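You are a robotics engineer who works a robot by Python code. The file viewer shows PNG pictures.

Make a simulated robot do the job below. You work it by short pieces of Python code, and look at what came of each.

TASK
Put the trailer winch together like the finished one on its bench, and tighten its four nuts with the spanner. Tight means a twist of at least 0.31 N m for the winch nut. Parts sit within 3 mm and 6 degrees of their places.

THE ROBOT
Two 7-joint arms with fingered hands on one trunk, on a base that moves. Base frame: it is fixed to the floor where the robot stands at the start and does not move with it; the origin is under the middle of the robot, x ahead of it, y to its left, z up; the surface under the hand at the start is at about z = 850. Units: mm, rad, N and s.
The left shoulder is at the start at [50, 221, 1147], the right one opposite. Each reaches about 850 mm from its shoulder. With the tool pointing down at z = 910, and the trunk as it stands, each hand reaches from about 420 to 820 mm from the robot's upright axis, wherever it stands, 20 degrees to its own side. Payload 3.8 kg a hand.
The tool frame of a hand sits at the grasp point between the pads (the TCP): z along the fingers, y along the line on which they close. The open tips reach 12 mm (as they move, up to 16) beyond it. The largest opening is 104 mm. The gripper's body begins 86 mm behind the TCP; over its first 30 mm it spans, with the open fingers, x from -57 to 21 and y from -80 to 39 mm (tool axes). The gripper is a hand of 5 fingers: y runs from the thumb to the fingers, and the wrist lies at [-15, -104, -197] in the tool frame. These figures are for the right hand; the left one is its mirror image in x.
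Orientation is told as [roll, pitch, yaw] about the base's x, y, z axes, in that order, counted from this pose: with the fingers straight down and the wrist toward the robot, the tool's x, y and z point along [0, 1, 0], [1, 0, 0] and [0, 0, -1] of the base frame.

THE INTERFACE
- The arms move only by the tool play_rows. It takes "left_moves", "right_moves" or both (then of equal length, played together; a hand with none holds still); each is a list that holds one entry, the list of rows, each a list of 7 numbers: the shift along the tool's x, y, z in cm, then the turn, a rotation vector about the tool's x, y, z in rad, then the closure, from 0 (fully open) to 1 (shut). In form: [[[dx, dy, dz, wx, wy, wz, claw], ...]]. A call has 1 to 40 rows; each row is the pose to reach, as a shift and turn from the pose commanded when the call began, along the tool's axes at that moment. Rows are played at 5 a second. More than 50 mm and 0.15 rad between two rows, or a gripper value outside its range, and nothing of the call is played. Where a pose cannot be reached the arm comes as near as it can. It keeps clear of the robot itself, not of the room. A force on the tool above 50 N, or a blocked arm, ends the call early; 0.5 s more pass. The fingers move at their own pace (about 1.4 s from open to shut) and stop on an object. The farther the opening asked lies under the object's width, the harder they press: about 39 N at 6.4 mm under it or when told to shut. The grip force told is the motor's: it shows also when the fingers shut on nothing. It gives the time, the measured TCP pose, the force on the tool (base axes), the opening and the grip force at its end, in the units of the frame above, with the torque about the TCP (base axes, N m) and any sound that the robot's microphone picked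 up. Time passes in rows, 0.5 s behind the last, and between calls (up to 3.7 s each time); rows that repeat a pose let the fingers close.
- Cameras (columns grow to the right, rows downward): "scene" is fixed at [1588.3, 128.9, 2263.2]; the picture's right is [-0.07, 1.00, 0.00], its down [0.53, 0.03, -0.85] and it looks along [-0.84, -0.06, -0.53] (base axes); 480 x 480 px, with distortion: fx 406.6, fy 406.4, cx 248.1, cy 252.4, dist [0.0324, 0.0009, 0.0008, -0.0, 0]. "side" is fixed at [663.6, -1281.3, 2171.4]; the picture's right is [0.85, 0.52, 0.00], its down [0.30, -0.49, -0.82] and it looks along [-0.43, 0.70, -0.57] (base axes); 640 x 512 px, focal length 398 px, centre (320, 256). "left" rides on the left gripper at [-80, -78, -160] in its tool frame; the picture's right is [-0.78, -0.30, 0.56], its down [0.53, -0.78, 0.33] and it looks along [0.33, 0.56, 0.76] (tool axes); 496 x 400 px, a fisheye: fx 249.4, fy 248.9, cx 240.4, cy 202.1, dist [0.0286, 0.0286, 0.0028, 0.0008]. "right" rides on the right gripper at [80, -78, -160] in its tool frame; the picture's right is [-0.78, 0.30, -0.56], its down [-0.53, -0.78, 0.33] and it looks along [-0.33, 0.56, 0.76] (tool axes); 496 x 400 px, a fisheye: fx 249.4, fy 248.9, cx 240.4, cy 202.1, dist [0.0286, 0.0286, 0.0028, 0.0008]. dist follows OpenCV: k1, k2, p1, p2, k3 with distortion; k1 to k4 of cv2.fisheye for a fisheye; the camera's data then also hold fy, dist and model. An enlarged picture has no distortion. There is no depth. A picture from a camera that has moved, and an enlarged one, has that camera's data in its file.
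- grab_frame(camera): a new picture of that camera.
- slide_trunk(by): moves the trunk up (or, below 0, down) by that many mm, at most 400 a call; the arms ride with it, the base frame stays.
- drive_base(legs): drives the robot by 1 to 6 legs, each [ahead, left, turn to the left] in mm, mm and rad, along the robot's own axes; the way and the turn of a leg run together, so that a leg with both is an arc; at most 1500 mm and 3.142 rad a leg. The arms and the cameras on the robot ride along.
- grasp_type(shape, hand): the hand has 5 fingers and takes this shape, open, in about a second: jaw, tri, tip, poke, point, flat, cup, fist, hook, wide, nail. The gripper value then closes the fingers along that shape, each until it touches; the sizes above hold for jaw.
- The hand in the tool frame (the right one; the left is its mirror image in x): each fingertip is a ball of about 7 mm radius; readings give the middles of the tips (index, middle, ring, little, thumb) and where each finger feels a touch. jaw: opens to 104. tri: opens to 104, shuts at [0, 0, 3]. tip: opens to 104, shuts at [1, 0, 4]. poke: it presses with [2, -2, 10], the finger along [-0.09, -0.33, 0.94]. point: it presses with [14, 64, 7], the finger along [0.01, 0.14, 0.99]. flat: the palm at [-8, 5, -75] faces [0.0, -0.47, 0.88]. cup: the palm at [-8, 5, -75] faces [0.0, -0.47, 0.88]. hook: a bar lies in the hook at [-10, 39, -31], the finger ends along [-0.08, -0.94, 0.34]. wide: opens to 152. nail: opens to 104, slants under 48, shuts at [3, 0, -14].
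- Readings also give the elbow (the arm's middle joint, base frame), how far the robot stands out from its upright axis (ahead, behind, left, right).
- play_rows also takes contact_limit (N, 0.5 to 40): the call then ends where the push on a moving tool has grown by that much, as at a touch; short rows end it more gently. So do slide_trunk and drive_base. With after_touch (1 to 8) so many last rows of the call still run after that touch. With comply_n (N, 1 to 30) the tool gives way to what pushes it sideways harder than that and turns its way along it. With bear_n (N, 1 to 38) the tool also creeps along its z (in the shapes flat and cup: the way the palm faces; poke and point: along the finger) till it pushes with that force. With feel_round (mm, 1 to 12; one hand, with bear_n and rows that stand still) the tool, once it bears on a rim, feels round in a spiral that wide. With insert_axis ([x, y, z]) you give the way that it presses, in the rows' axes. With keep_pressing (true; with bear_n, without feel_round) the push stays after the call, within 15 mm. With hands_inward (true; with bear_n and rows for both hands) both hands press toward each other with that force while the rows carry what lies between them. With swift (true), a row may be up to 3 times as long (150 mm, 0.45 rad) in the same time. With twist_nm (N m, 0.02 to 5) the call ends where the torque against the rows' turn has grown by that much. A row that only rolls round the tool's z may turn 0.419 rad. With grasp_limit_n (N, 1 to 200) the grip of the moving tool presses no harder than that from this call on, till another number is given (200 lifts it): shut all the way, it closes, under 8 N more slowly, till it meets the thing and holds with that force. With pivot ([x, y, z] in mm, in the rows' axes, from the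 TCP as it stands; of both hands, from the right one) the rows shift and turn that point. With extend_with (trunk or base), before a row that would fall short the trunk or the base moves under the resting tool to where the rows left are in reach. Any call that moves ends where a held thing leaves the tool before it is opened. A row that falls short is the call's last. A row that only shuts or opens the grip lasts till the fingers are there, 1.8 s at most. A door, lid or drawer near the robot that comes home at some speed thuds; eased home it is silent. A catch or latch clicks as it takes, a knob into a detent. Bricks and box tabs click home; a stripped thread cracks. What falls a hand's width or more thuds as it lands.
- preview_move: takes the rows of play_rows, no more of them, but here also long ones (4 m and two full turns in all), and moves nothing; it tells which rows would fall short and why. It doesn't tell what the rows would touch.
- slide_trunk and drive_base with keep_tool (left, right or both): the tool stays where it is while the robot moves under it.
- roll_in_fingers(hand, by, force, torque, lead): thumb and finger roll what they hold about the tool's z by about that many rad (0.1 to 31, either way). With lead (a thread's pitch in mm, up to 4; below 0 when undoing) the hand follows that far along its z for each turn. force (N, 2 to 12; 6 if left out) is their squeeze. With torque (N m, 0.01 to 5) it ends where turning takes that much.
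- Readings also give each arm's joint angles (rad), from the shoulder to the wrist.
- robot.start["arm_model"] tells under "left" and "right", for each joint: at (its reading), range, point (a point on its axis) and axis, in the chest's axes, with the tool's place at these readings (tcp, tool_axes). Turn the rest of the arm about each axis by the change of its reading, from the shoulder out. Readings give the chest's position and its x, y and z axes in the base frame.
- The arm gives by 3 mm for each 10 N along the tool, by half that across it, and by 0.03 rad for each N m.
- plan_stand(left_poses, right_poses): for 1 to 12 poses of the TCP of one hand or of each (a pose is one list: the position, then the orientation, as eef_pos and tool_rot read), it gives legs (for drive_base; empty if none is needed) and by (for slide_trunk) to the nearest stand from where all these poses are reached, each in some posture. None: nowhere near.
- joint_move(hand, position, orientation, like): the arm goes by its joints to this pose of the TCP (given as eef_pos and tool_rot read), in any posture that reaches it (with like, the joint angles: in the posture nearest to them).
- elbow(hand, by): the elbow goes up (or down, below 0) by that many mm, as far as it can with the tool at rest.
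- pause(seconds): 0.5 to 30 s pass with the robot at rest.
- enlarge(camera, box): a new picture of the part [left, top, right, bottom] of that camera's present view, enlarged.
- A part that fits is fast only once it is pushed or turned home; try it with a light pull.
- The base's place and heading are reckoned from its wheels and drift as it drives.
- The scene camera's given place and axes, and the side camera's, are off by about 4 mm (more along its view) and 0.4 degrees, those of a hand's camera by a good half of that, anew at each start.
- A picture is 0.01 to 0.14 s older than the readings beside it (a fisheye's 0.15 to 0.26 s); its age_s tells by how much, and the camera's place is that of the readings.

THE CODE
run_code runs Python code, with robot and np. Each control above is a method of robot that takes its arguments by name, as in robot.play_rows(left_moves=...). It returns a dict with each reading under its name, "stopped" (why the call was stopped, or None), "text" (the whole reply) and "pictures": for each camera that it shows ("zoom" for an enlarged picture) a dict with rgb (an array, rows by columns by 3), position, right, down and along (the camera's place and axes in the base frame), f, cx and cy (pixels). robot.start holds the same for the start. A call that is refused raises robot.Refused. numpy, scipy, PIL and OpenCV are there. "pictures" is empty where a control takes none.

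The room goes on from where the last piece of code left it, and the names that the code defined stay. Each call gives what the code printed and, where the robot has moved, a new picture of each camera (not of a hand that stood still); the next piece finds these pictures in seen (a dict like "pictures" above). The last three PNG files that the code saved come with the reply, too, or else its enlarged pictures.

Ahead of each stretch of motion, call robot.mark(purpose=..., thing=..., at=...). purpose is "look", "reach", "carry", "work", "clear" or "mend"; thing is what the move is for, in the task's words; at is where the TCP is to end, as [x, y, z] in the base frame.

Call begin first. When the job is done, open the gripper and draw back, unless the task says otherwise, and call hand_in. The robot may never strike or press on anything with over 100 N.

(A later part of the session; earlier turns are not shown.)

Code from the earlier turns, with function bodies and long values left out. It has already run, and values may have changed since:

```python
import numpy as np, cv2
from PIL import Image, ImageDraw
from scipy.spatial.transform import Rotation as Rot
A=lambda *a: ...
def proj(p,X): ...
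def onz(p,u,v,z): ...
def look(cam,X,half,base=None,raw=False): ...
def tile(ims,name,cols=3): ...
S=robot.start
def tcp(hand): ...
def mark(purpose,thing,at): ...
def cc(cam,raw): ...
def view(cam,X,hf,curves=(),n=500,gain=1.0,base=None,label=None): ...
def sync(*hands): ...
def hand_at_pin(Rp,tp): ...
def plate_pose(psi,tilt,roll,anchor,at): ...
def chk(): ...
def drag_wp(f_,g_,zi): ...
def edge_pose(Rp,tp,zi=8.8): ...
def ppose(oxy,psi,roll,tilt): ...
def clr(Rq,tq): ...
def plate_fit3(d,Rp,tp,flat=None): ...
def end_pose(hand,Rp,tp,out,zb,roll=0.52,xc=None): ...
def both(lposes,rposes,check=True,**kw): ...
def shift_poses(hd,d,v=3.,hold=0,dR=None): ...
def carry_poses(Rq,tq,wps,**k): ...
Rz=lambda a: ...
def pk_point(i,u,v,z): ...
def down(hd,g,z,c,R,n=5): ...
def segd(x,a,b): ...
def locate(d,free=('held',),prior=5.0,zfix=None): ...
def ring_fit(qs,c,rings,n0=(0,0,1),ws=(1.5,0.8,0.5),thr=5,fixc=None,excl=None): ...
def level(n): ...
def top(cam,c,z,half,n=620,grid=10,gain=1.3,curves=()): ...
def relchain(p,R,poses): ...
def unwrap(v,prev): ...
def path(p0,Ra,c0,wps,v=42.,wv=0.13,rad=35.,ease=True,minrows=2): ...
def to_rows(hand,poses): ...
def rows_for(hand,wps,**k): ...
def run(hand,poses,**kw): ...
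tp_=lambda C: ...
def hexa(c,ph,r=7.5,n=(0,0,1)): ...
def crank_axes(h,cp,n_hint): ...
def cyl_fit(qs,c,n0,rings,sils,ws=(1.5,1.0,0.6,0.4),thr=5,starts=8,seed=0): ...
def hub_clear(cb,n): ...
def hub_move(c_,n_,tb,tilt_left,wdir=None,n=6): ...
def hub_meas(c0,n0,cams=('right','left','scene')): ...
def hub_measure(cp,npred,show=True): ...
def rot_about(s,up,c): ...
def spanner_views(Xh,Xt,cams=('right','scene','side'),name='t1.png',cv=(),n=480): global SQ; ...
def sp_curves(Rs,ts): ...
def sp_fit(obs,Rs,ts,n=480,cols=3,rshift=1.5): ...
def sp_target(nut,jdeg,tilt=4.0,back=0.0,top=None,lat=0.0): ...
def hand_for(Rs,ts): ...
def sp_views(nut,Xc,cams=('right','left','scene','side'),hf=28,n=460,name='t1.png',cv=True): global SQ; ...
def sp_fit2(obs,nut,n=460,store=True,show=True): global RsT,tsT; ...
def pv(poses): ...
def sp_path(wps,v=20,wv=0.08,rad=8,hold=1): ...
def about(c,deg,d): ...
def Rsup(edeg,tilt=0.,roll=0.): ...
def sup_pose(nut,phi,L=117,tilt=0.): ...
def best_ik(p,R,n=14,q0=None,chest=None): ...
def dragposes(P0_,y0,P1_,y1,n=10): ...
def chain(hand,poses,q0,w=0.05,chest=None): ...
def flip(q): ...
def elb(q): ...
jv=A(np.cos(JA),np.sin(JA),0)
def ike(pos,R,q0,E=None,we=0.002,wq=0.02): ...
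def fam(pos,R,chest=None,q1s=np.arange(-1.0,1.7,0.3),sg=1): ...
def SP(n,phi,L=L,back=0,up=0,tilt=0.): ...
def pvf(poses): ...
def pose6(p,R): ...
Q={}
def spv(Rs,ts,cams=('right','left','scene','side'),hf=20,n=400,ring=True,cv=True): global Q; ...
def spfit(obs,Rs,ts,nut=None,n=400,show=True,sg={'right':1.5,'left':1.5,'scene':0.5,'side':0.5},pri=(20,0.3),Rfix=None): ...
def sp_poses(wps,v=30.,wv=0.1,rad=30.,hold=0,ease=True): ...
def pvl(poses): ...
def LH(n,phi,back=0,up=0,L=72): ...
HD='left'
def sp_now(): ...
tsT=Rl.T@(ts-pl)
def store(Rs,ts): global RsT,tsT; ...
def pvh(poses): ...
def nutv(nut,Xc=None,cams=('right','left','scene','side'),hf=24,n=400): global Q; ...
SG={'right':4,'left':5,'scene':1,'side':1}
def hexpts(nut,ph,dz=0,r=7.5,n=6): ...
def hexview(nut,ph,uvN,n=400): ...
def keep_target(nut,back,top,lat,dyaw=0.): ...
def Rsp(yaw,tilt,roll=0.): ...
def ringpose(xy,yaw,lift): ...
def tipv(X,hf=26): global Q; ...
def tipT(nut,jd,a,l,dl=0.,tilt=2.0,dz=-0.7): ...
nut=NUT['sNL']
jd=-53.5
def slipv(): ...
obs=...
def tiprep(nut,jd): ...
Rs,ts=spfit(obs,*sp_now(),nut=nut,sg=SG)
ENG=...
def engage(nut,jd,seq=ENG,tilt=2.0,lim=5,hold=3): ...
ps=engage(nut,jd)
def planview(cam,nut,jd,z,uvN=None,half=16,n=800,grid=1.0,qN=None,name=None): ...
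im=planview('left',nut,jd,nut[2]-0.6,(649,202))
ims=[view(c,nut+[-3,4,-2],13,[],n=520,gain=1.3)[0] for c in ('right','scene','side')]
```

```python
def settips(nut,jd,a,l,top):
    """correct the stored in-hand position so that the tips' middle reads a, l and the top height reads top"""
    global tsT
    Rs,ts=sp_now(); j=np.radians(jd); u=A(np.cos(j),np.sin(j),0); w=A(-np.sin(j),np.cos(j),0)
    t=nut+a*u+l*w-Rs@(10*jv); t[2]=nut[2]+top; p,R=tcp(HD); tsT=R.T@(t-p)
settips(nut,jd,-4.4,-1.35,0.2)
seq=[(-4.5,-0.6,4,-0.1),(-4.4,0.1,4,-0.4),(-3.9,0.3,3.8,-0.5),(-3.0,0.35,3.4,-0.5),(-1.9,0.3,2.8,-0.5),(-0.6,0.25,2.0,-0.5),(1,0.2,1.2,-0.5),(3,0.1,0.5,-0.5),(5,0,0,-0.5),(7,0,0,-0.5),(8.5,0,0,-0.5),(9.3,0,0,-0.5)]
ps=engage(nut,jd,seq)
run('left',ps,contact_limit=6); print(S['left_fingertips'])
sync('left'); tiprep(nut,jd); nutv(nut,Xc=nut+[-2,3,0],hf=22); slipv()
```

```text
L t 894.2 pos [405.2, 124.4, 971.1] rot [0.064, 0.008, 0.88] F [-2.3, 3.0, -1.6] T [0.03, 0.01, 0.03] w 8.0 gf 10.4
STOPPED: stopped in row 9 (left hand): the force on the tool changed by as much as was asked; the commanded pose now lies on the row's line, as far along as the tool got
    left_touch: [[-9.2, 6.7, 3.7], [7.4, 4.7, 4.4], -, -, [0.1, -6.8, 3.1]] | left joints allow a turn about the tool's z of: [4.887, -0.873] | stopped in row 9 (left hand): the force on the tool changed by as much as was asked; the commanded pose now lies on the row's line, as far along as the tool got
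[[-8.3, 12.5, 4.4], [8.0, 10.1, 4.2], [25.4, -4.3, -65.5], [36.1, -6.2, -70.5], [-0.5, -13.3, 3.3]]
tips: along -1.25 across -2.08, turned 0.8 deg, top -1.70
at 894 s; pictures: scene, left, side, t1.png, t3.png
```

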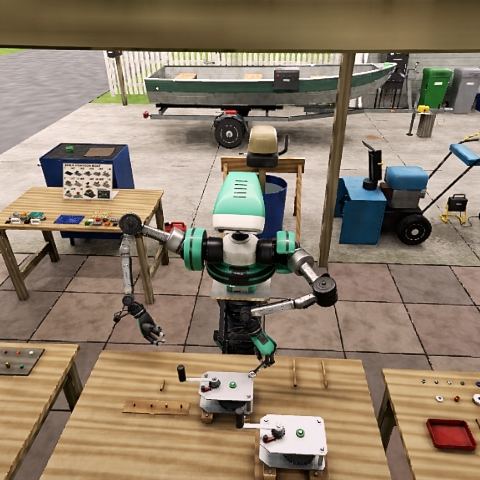

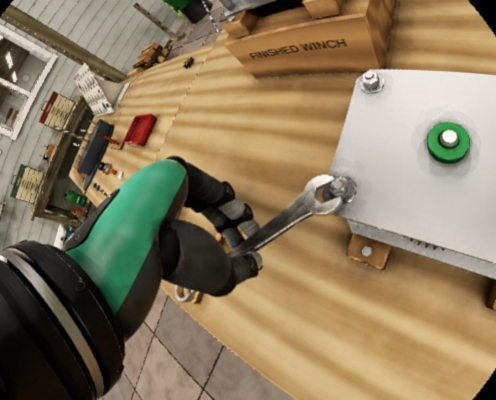

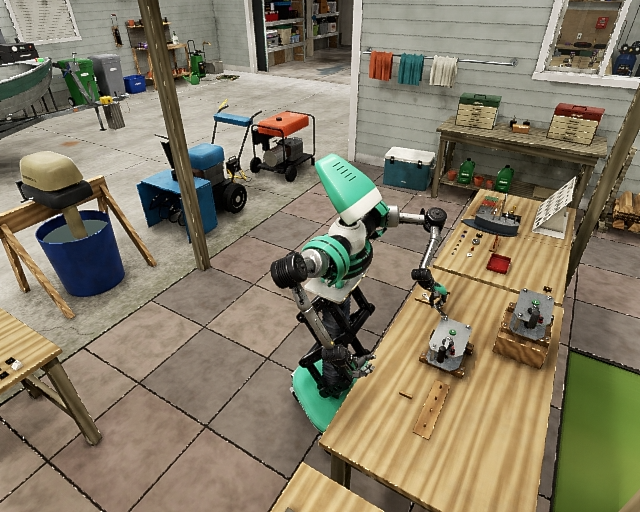

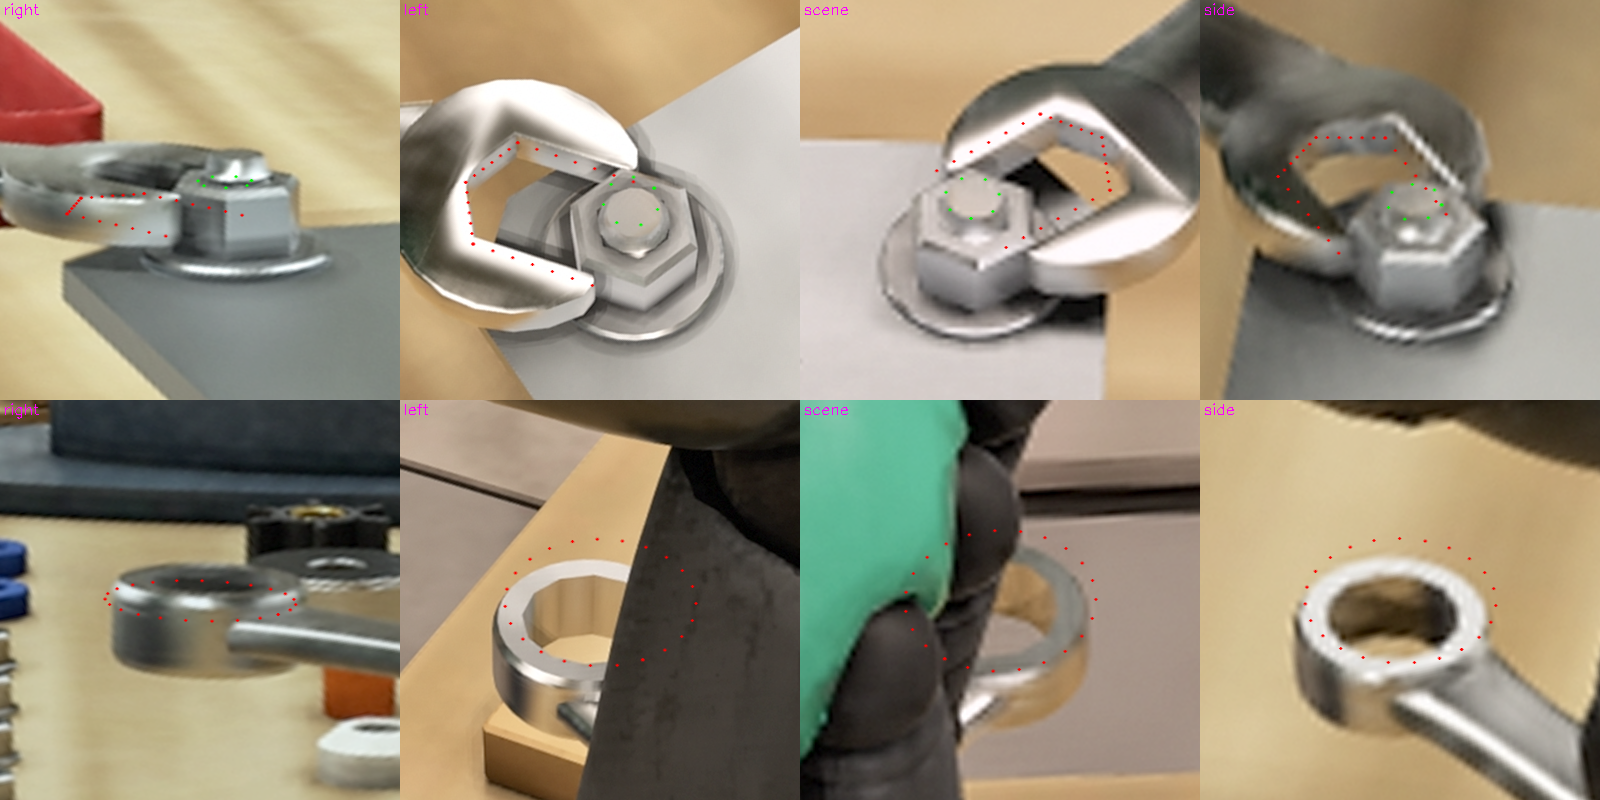

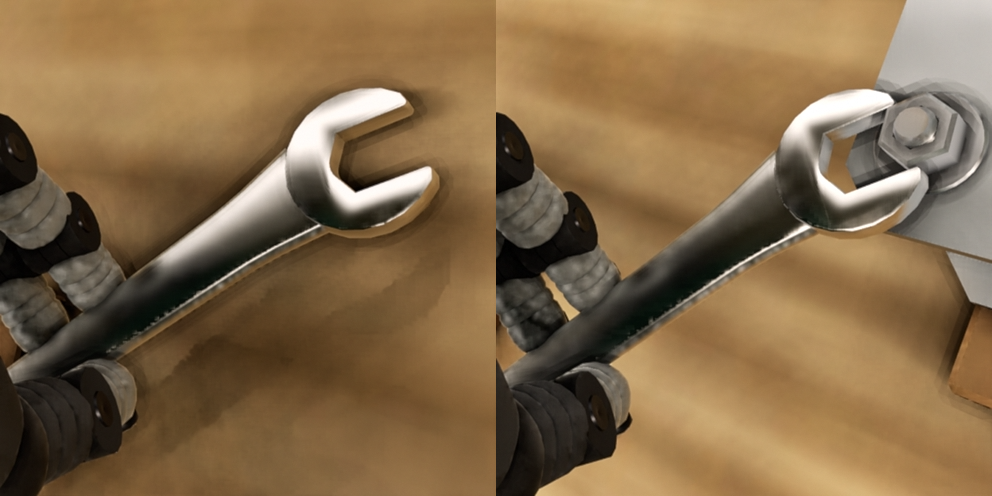

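```python
im=planview('left',nut,jd,nut[2]-0.8,(631,211)); Image.fromarray(im).save('t3.png')
ims=[view(c,nut+[-3,4,-2],13,[],n=520,gain=1.3)[0] for c in ('right','scene','side')]; tile(ims,'t2.png',3)
print(S['left_joint angles'])
```

```text
[1.58, 0.588, -1.848, 2.04, 1.007, -1.817, 2.332]
at 894 s; pictures: t3.png, t2.png
```

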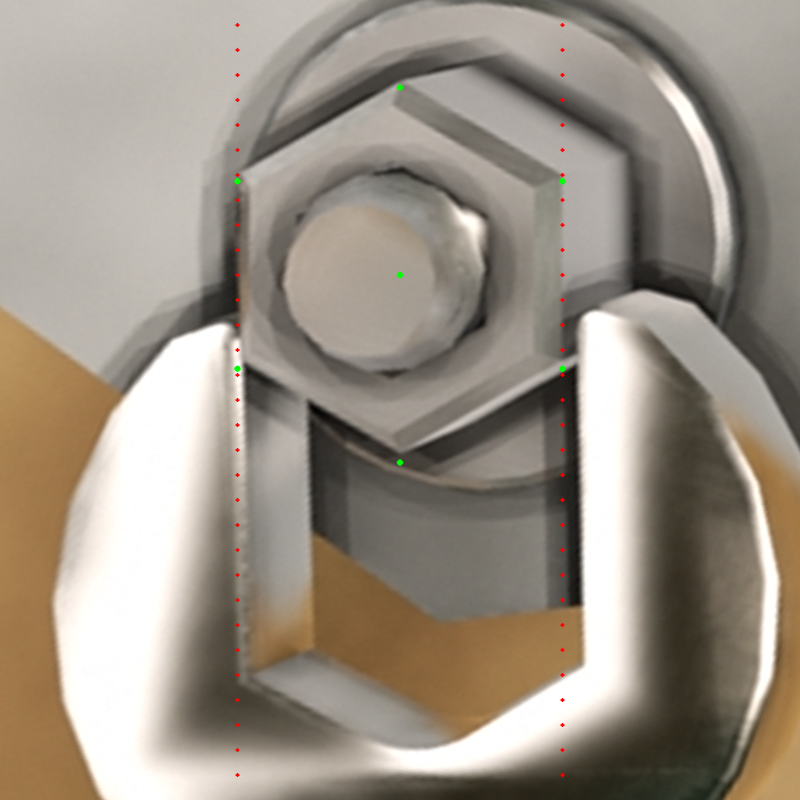

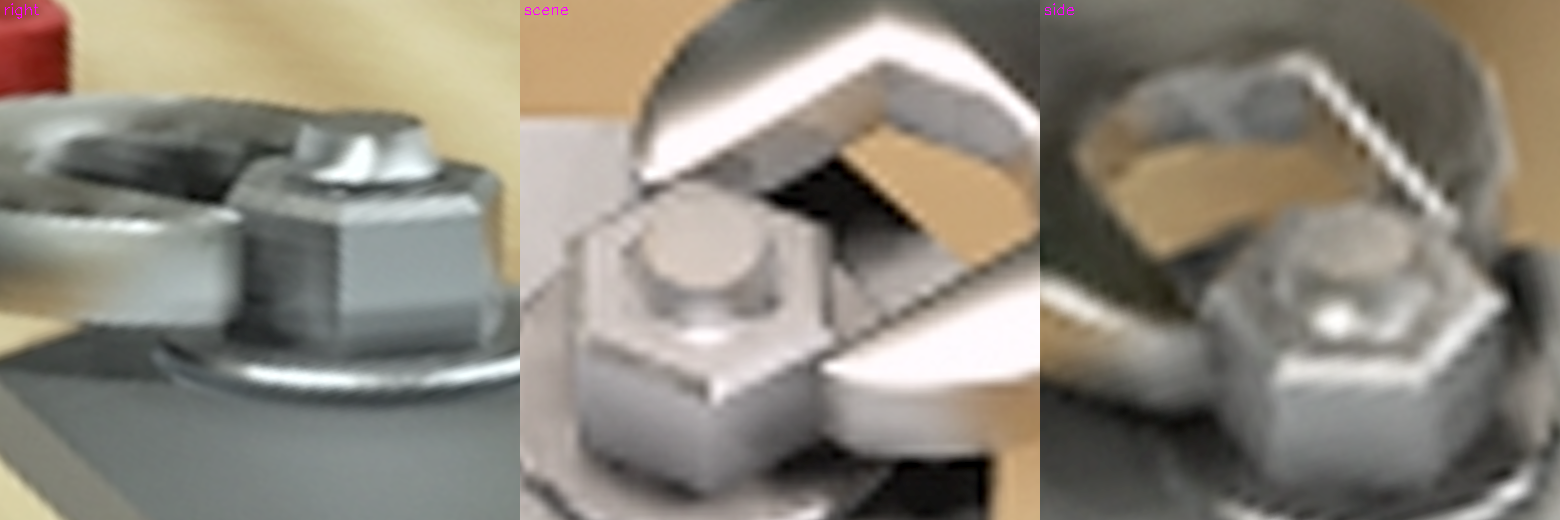

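```python
j=np.radians(jd); u=A(np.cos(j),np.sin(j),0); w=A(-np.sin(j),np.cos(j),0)
def relmove(ds,hold=3,**kw):
    p,R=tcp('left'); j=np.radians(jd); u=A(np.cos(j),np.sin(j),0); w=A(-np.sin(j),np.cos(j),0)
    ps=[(p+a*u+l*w+[0,0,z],R,1.0) for a,l,z in ds]; ps+=[ps[-1]]*hold; run('left',ps,**kw)
    F=A(S['left_mean force']); print('mean force along %.2f across %.2f z %.2f'%(F@u,F@w,F[2]),S['left_fingertips'])
    sync('left'); tiprep(nut,jd)
relmove([(0,0.7,0.1),(0,1.4,0.2),(0,2.1,0.3),(0,2.8,0.4)])
nutv(nut,Xc=nut+[-2,3,0],hf=22)
```

```text
L t 895.7 pos [407.6, 126.9, 972.6] rot [0.064, 0.01, 0.878] F [-3.0, 1.7, -1.4] T [0.01, 0.0, 0.0] w 8.8 gf 10.0
    left_mean force: [-2.63, 2.26, -0.44] | left_touch: [[-9.6, 6.9, 4.1], [9.3, 5.9, 3.4], -, -, [-0.1, -6.1, 3.4]] | right_mean force: [0.19, -0.08, -0.13] | left joints allow a turn about the tool's z of: [4.887, -0.873]
mean force along -3.38 across -0.77 z -0.44 [[-8.8, 10.4, 3.9], [9.0, 10.6, 3.0], [25.4, -4.3, -65.5], [36.1, -6.2, -70.5], [-0.5, -13.3, 3.3]]
tips: along -1.88 across 1.29, turned 0.7 deg, top -0.08
at 896 s; pictures: scene, side, t1.png
```

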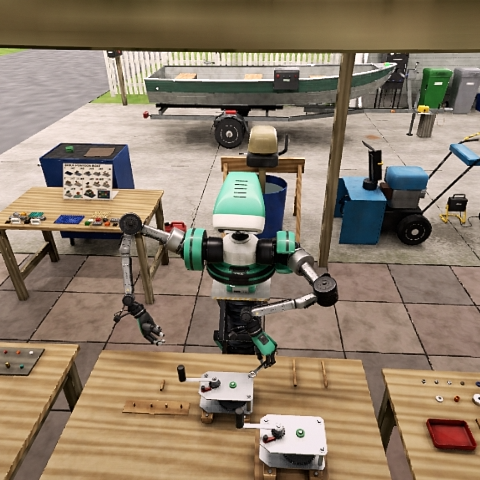

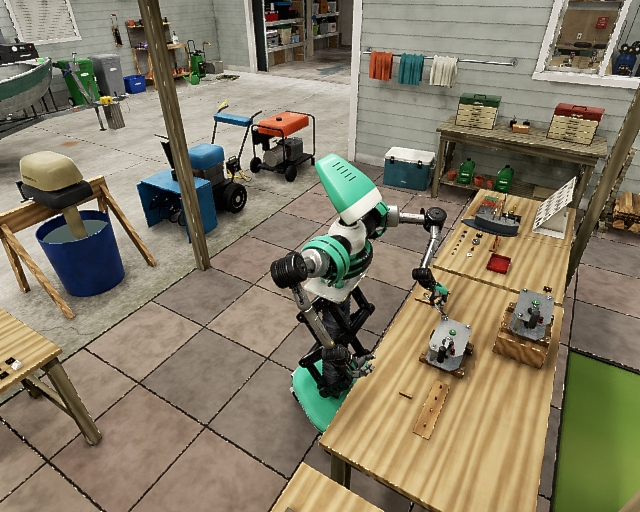

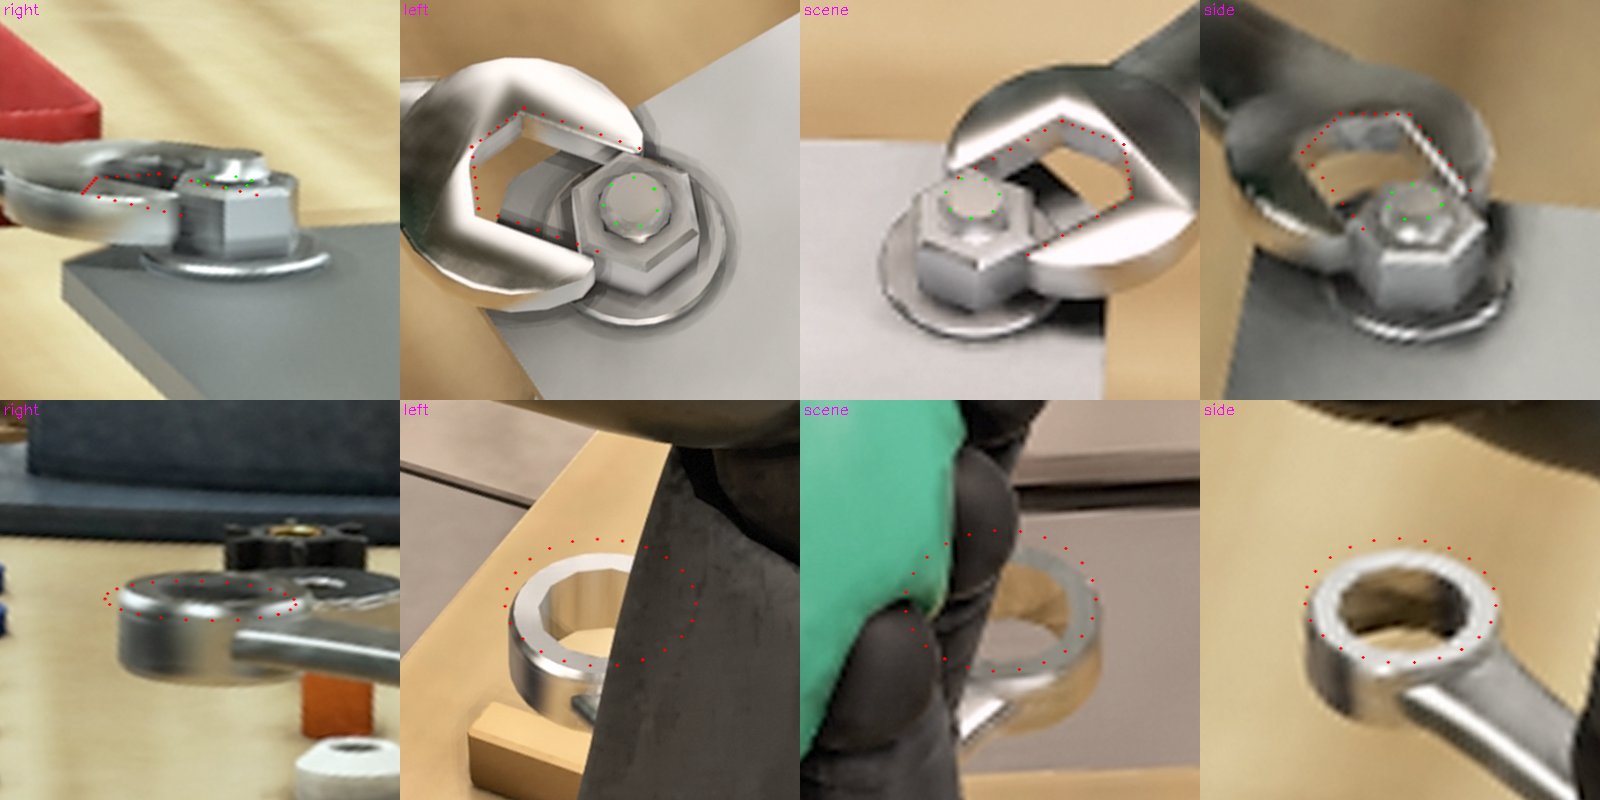

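```python
im=planview('left',nut,jd,nut[2]-0.8,(634,198)); Image.fromarray(im).save('t3.png')
ims=[view(c,nut+[-3,4,-2],13,[],n=520,gain=1.3)[0] for c in ('right','scene','side')]; tile(ims,'t2.png',3)
```

```text
at 896 s; pictures: t3.png, t2.png
```

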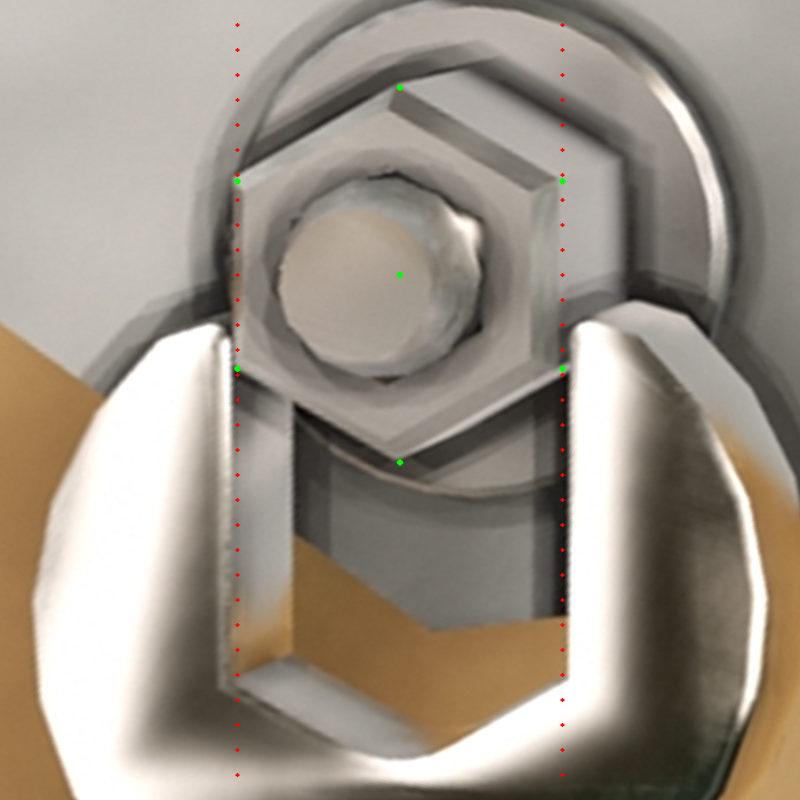

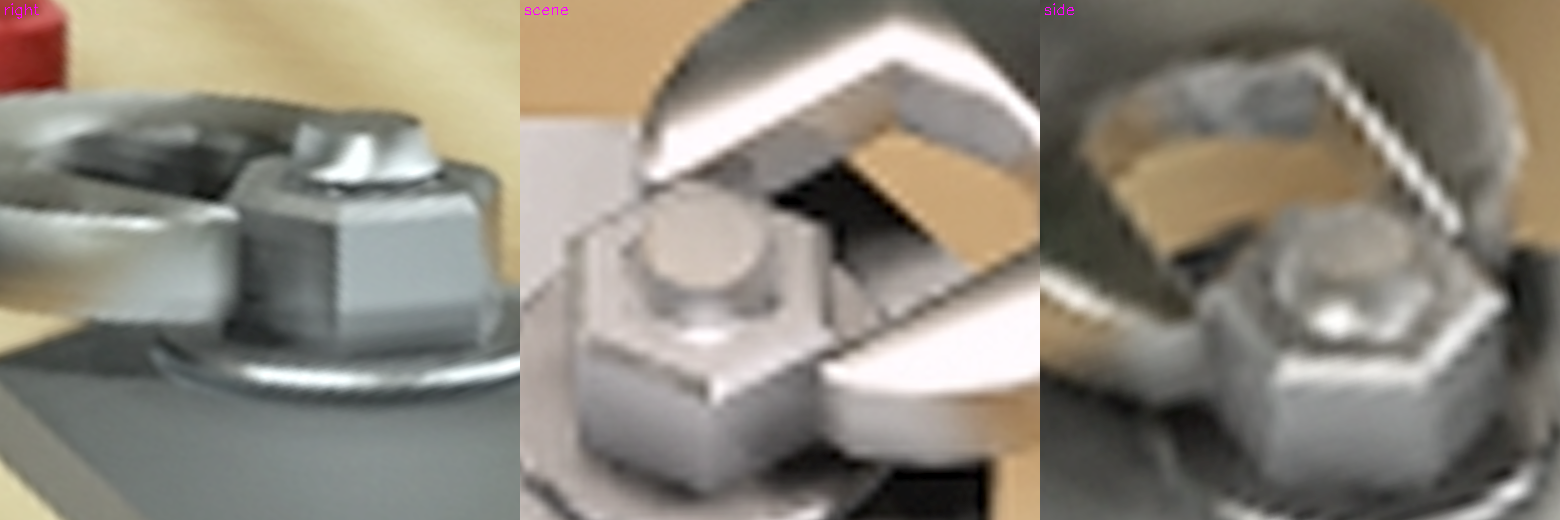

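```python
relmove([(-0.4,0.8,0),(-0.7,1.6,0),(-0.8,2.4,0)])
def pl2(z=-0.8):
    im,q=view('left',nut+[0,0,2.6],8,[],n=400); 
    g=cv2.cvtColor(im,cv2.COLOR_RGB2GRAY)
    return planview('left',nut,jd,nut[2]+z,None)
Image.fromarray(pl2()).save('t3.png')
ims=[view(c,nut+[-3,4,-2],13,[],n=520,gain=1.3)[0] for c in ('right','scene','side')]; tile(ims,'t2.png',3)
```

```text
L t 897.1 pos [409.1, 127.6, 973.3] rot [0.064, 0.011, 0.875] F [-3.1, 1.3, -1.1] T [0.02, -0.02, -0.01] w 8.8 gf 10.6
    left_mean force: [-2.44, 1.56, -0.95] | left_touch: [[-9.4, 6.3, 3.6], [9.9, 5.8, 4.4], -, -, [-0.4, -8.0, 2.7]] | right_mean force: [0.31, 0.08, -0.03] | left joints allow a turn about the tool's z of: [4.887, -0.873]
mean force along -2.71 across -1.03 z -0.95 [[-8.8, 10.4, 3.9], [9.0, 10.6, 3.0], [25.4, -4.3, -65.5], [36.1, -6.2, -70.5], [-0.5, -13.3, 3.3]]
tips: along -1.54 across 2.83, turned 0.6 deg, top 0.84
at 897 s; pictures: scene, side, t3.png, t2.png
```

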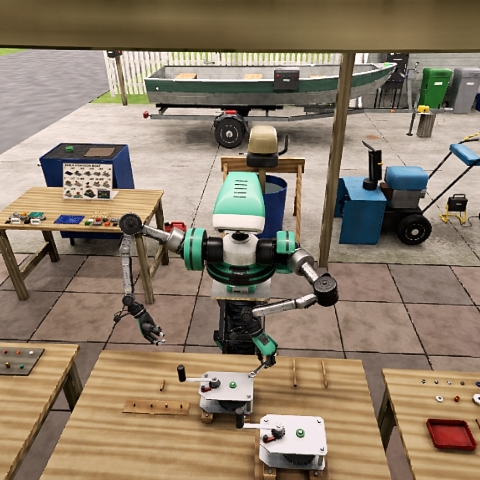

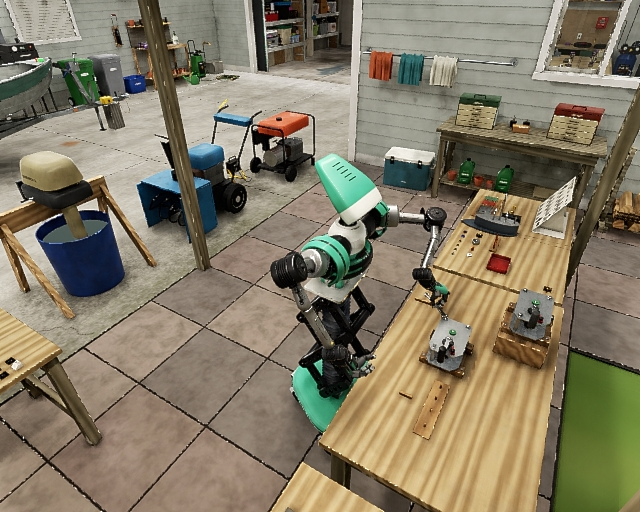

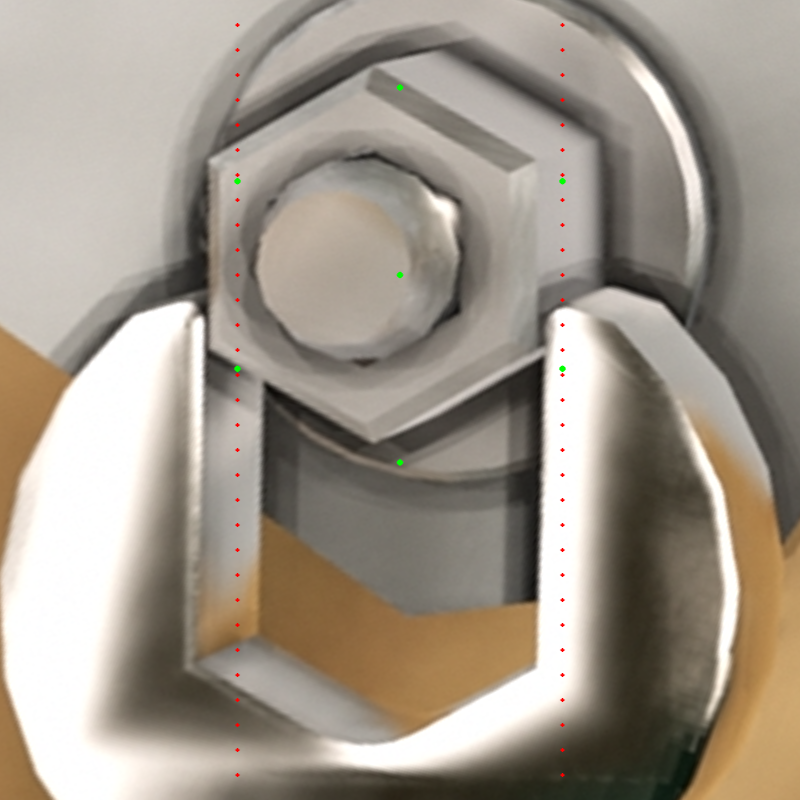

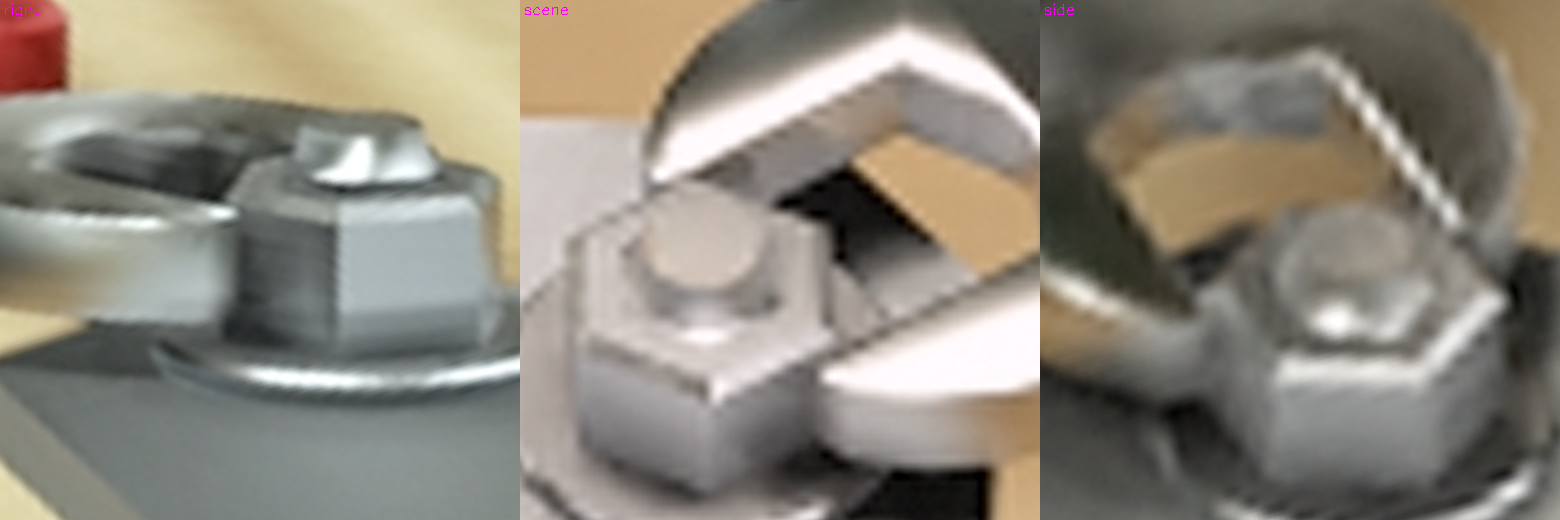

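```python
p,R=tcp('left')
def swing(nut,angs,lat=None,adv=None,dz=None,hold=3,**kw):
    """turn the hand about the nut's axis by the given angles (deg, + anticlockwise); lat/adv: added shifts across/along the jaw"""
    p,R=tcp('left'); Rs,ts=sp_now(); jj=Rs@jv; j0=np.arctan2(jj[1],jj[0]); ps=[]
    for i,a in enumerate(angs):
        D=Rot.from_euler('z',np.radians(a)).as_matrix(); j=j0+np.radians(a); u=A(np.cos(j),np.sin(j),0); w=A(-np.sin(j),np.cos(j),0)
        g=lambda v: 0. if v is None else v[min(i,len(v)-1)]
        ps.append((nut+D@(p-nut)+g(lat)*w+g(adv)*u+[0,0,g(dz)],D@R,1.0))
    ps+=[ps[-1]]*hold; run('left',ps,**kw); return report(nut)
def report(nut):
    sync('left'); p,R=tcp('left'); Rs,ts=sp_now(); jj=Rs@jv; j=np.arctan2(jj[1],jj[0]); u=A(np.cos(j),np.sin(j),0); w=A(-np.sin(j),np.cos(j),0)
    F=A(S['left_mean force']) if 'left_mean force' in S['text'] else A(S['left_wrist_force']); T=A(S['left_wrist_torque'])
    tq=T[2]+np.cross(p-nut,F)[2]/1000; d=ts-nut
    print('jaw dir %.1f | force along %.2f across %.2f z %.2f (%s) | torque about nut %.3f (force part %.3f) | centre along %.1f across %.1f top %.1f'%(np.degrees(j),F@u,F@w,F[2],'mean' if 'left_mean force' in S['text'] else 'single',tq,tq-T[2],d@u,d@w,d[2]),[S['left_fingertips'][k] for k in (0,1,4)])
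    return np.degrees(j)
mark('work','spanner onto the near-left nut',hand_for(*tipT(nut,jd-30,-1.5,0))[0])
angs=-np.r_[1.5,3.5,np.arange(6,30.1,2.4)]
jn_=swing(nut,angs,lat=[-0.8,-1.6,-2.2],dz=[-0.3,-0.6,-0.9],contact_limit=4.5)
Image.fromarray(planview('left',nut,jn_,nut[2]-0.8,None)).save('t3.png')
ims=[view(c,nut+[-2,4,-2],16,[],n=520,gain=1.3)[0] for c in ('right','scene','side')]; tile(ims,'t2.png',3)
```

```text
L t 900.7 pos [444.0, 148.9, 970.8] rot [0.061, 0.004, 0.349] F [-0.8, -0.8, -0.1] T [0.0, 0.01, -0.03] w 9.1 gf 9.4
    left_mean force: [-0.21, 0.01, -0.77] | left_touch: [[-8.7, 5.5, 4.0], [9.4, 5.3, 4.6], -, -, [-1.2, -7.9, 2.9]] | right_mean force: [-0.14, -0.09, 0.14] | left joints allow a turn about the tool's z of: [4.189, -1.571]
jaw dir -83.1 | force along -0.03 across -0.21 z -0.77 (mean) | torque about nut -0.013 (force part 0.017) | centre along -11.2 across 1.0 top -1.5 [[-8.8, 10.4, 3.9], [8.8, 10.8, 4.1], [-1.0, -12.6, 3.3]]
at 901 s; pictures: scene, left, side, t3.png, t2.png
```

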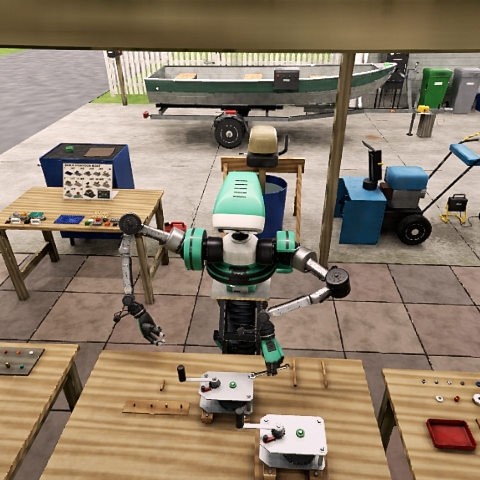

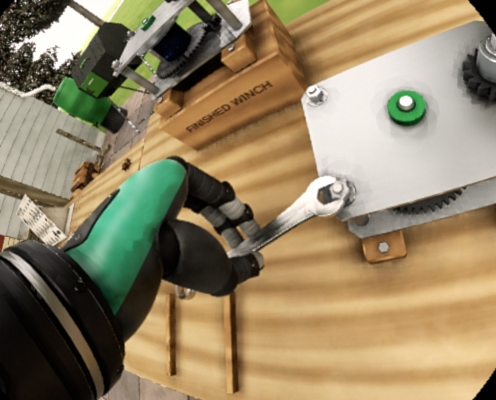

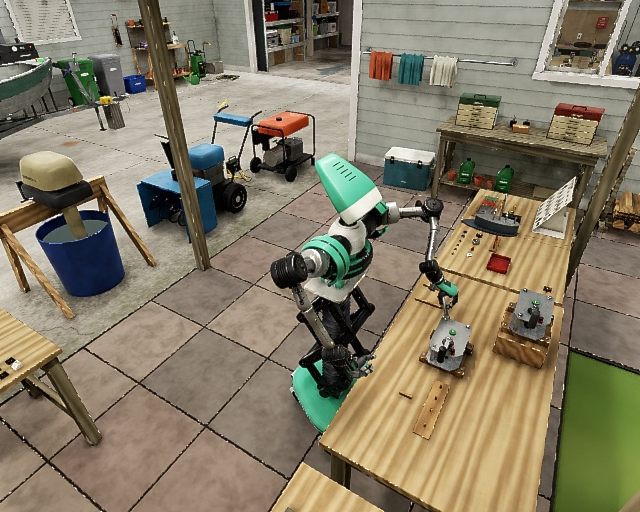

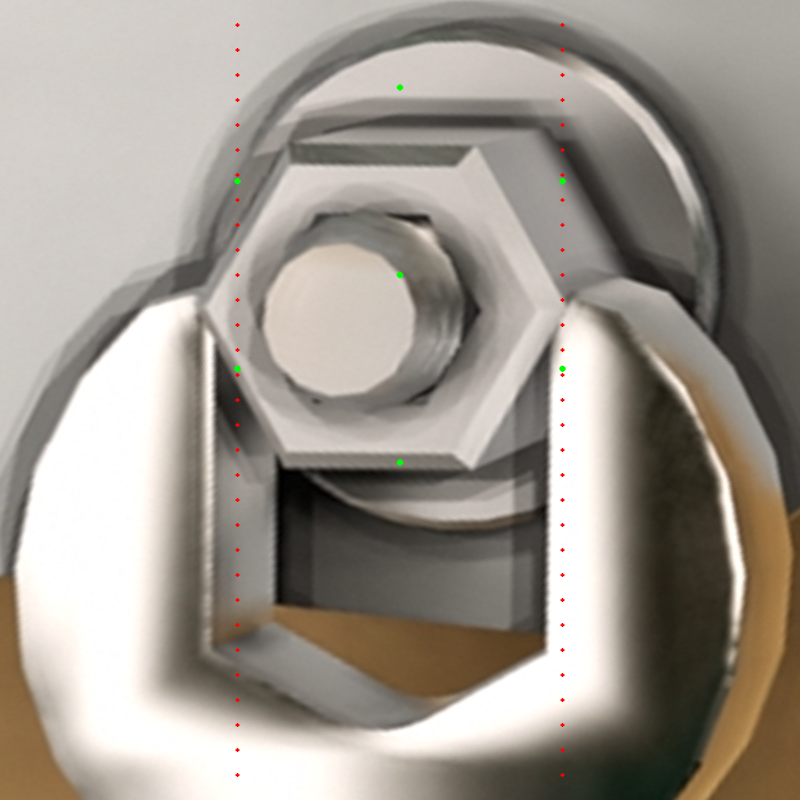

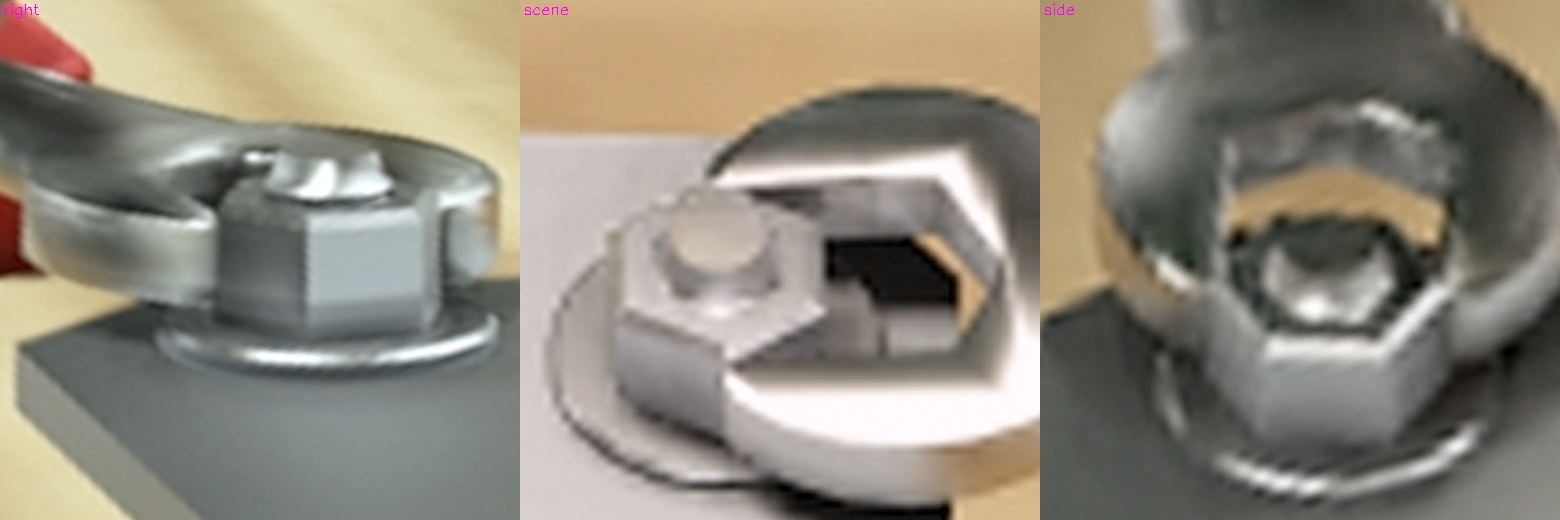

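```python
jd=jn_; settips(nut,jd,0.2,0.0,-0.9)
mark('work','spanner onto the near-left nut',hand_for(*tipT(nut,jd,9.3,0))[0])
jn_=swing(nut,[0]*6,adv=[1.2,2.8,4.6,6.4,8.0,9.0],contact_limit=4)
Image.fromarray(planview('left',nut,jn_,nut[2]-0.8,None)).save('t3.png')
ims=[view(c,nut+[-1,3,-2],18,[],n=520,gain=1.3)[0] for c in ('right','scene','side')]; tile(ims,'t2.png',3)
```

```text
L t 902.8 pos [445.3, 141.5, 971.7] rot [0.061, 0.008, 0.35] F [-1.4, -0.4, -0.4] T [-0.01, 0.02, -0.05] w 9.7 gf 10.0
    left_mean force: [-0.45, 0.22, -0.7] | left_touch: [[-10.1, 6.0, 4.1], [7.7, 6.2, 3.6], -, -, [-0.4, -7.1, 3.4]] | right_mean force: [0.13, 0.18, 0.18] | left joints allow a turn about the tool's z of: [4.189, -1.571]
jaw dir -83.0 | force along -0.27 across -0.42 z -0.70 (mean) | torque about nut -0.023 (force part 0.027) | centre along -1.1 across 0.5 top -0.5 [[-8.8, 10.4, 3.9], [7.5, 11.6, 3.5], [-1.0, -12.6, 3.3]]
at 903 s; pictures: scene, left, side, t3.png, t2.png
```

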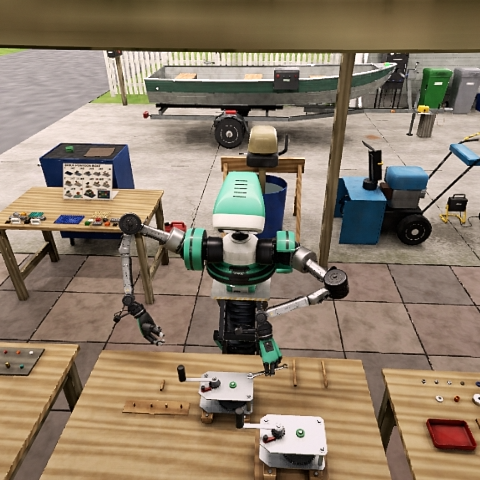

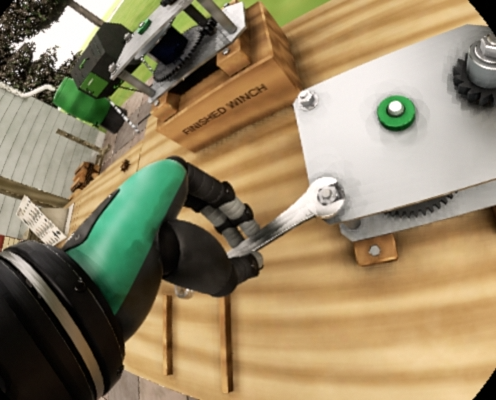

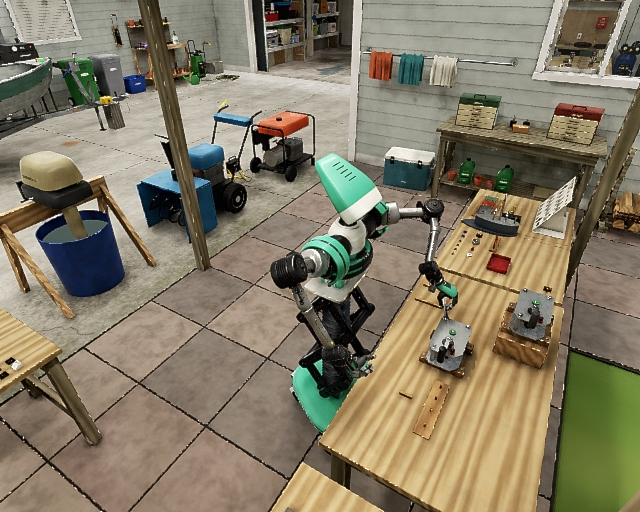

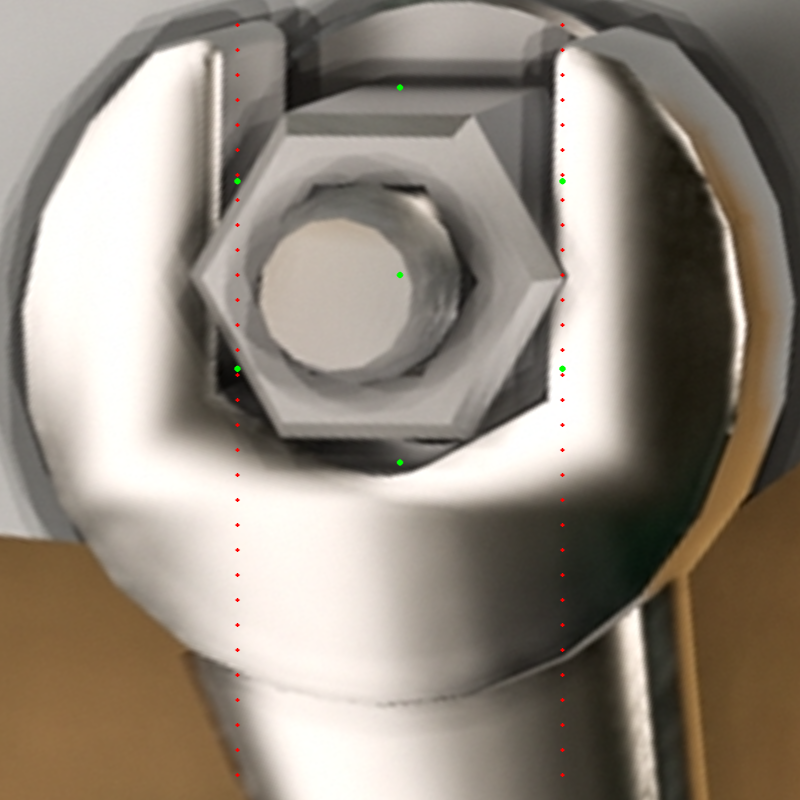

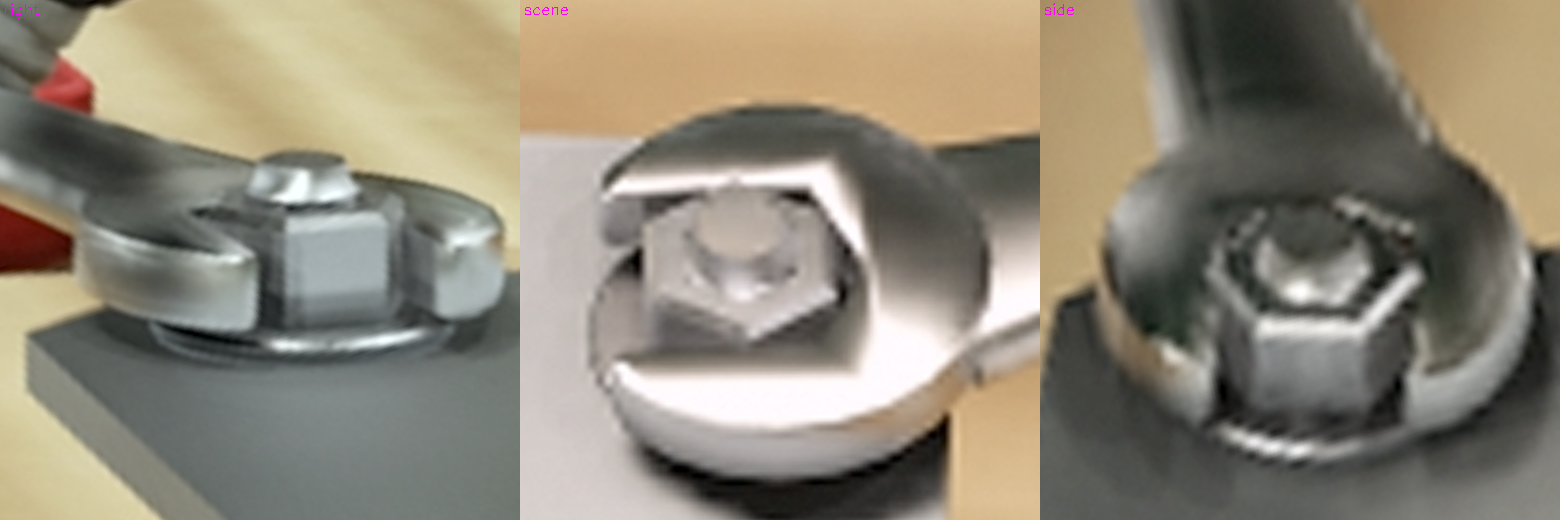

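```python
def endp(nut,a):
    p,R=tcp('left'); return nut+Rot.from_euler('z',np.radians(a)).as_matrix()@(p-nut)
mark('work','near-left nut (tighten with the spanner)',endp(nut,-15))
jn_=swing(nut,-np.r_[1.5,4,7,10,12.8,15],contact_limit=7,hold=4)
Image.fromarray(planview('left',nut,jn_,nut[2]-0.8,None)).save('t2.png'); slipv()
```

```text
L t 905.0 pos [464.3, 144.2, 971.9] rot [0.063, 0.008, 0.086] F [-0.7, 1.7, -0.5] T [-0.02, -0.01, -0.03] w 9.8 gf 10.0
    left_mean force: [-1.32, 0.58, -0.68] | left_touch: [[-8.8, 6.7, 4.2], [8.0, 5.3, 3.3], -, -, [-0.4, -8.7, 2.9]] | right_mean force: [0.03, -0.18, 0.07] | left joints allow a turn about the tool's z of: [3.84, -1.745]
jaw dir -98.1 | force along -0.39 across -1.39 z -0.68 (mean) | torque about nut 0.066 (force part 0.096) | centre along -0.7 across -0.1 top -0.2 [[-8.8, 10.4, 3.9], [8.5, 10.2, 3.7], [-1.0, -12.6, 3.3]]
at 905 s; pictures: scene, left, side, t2.png, t3.png
```

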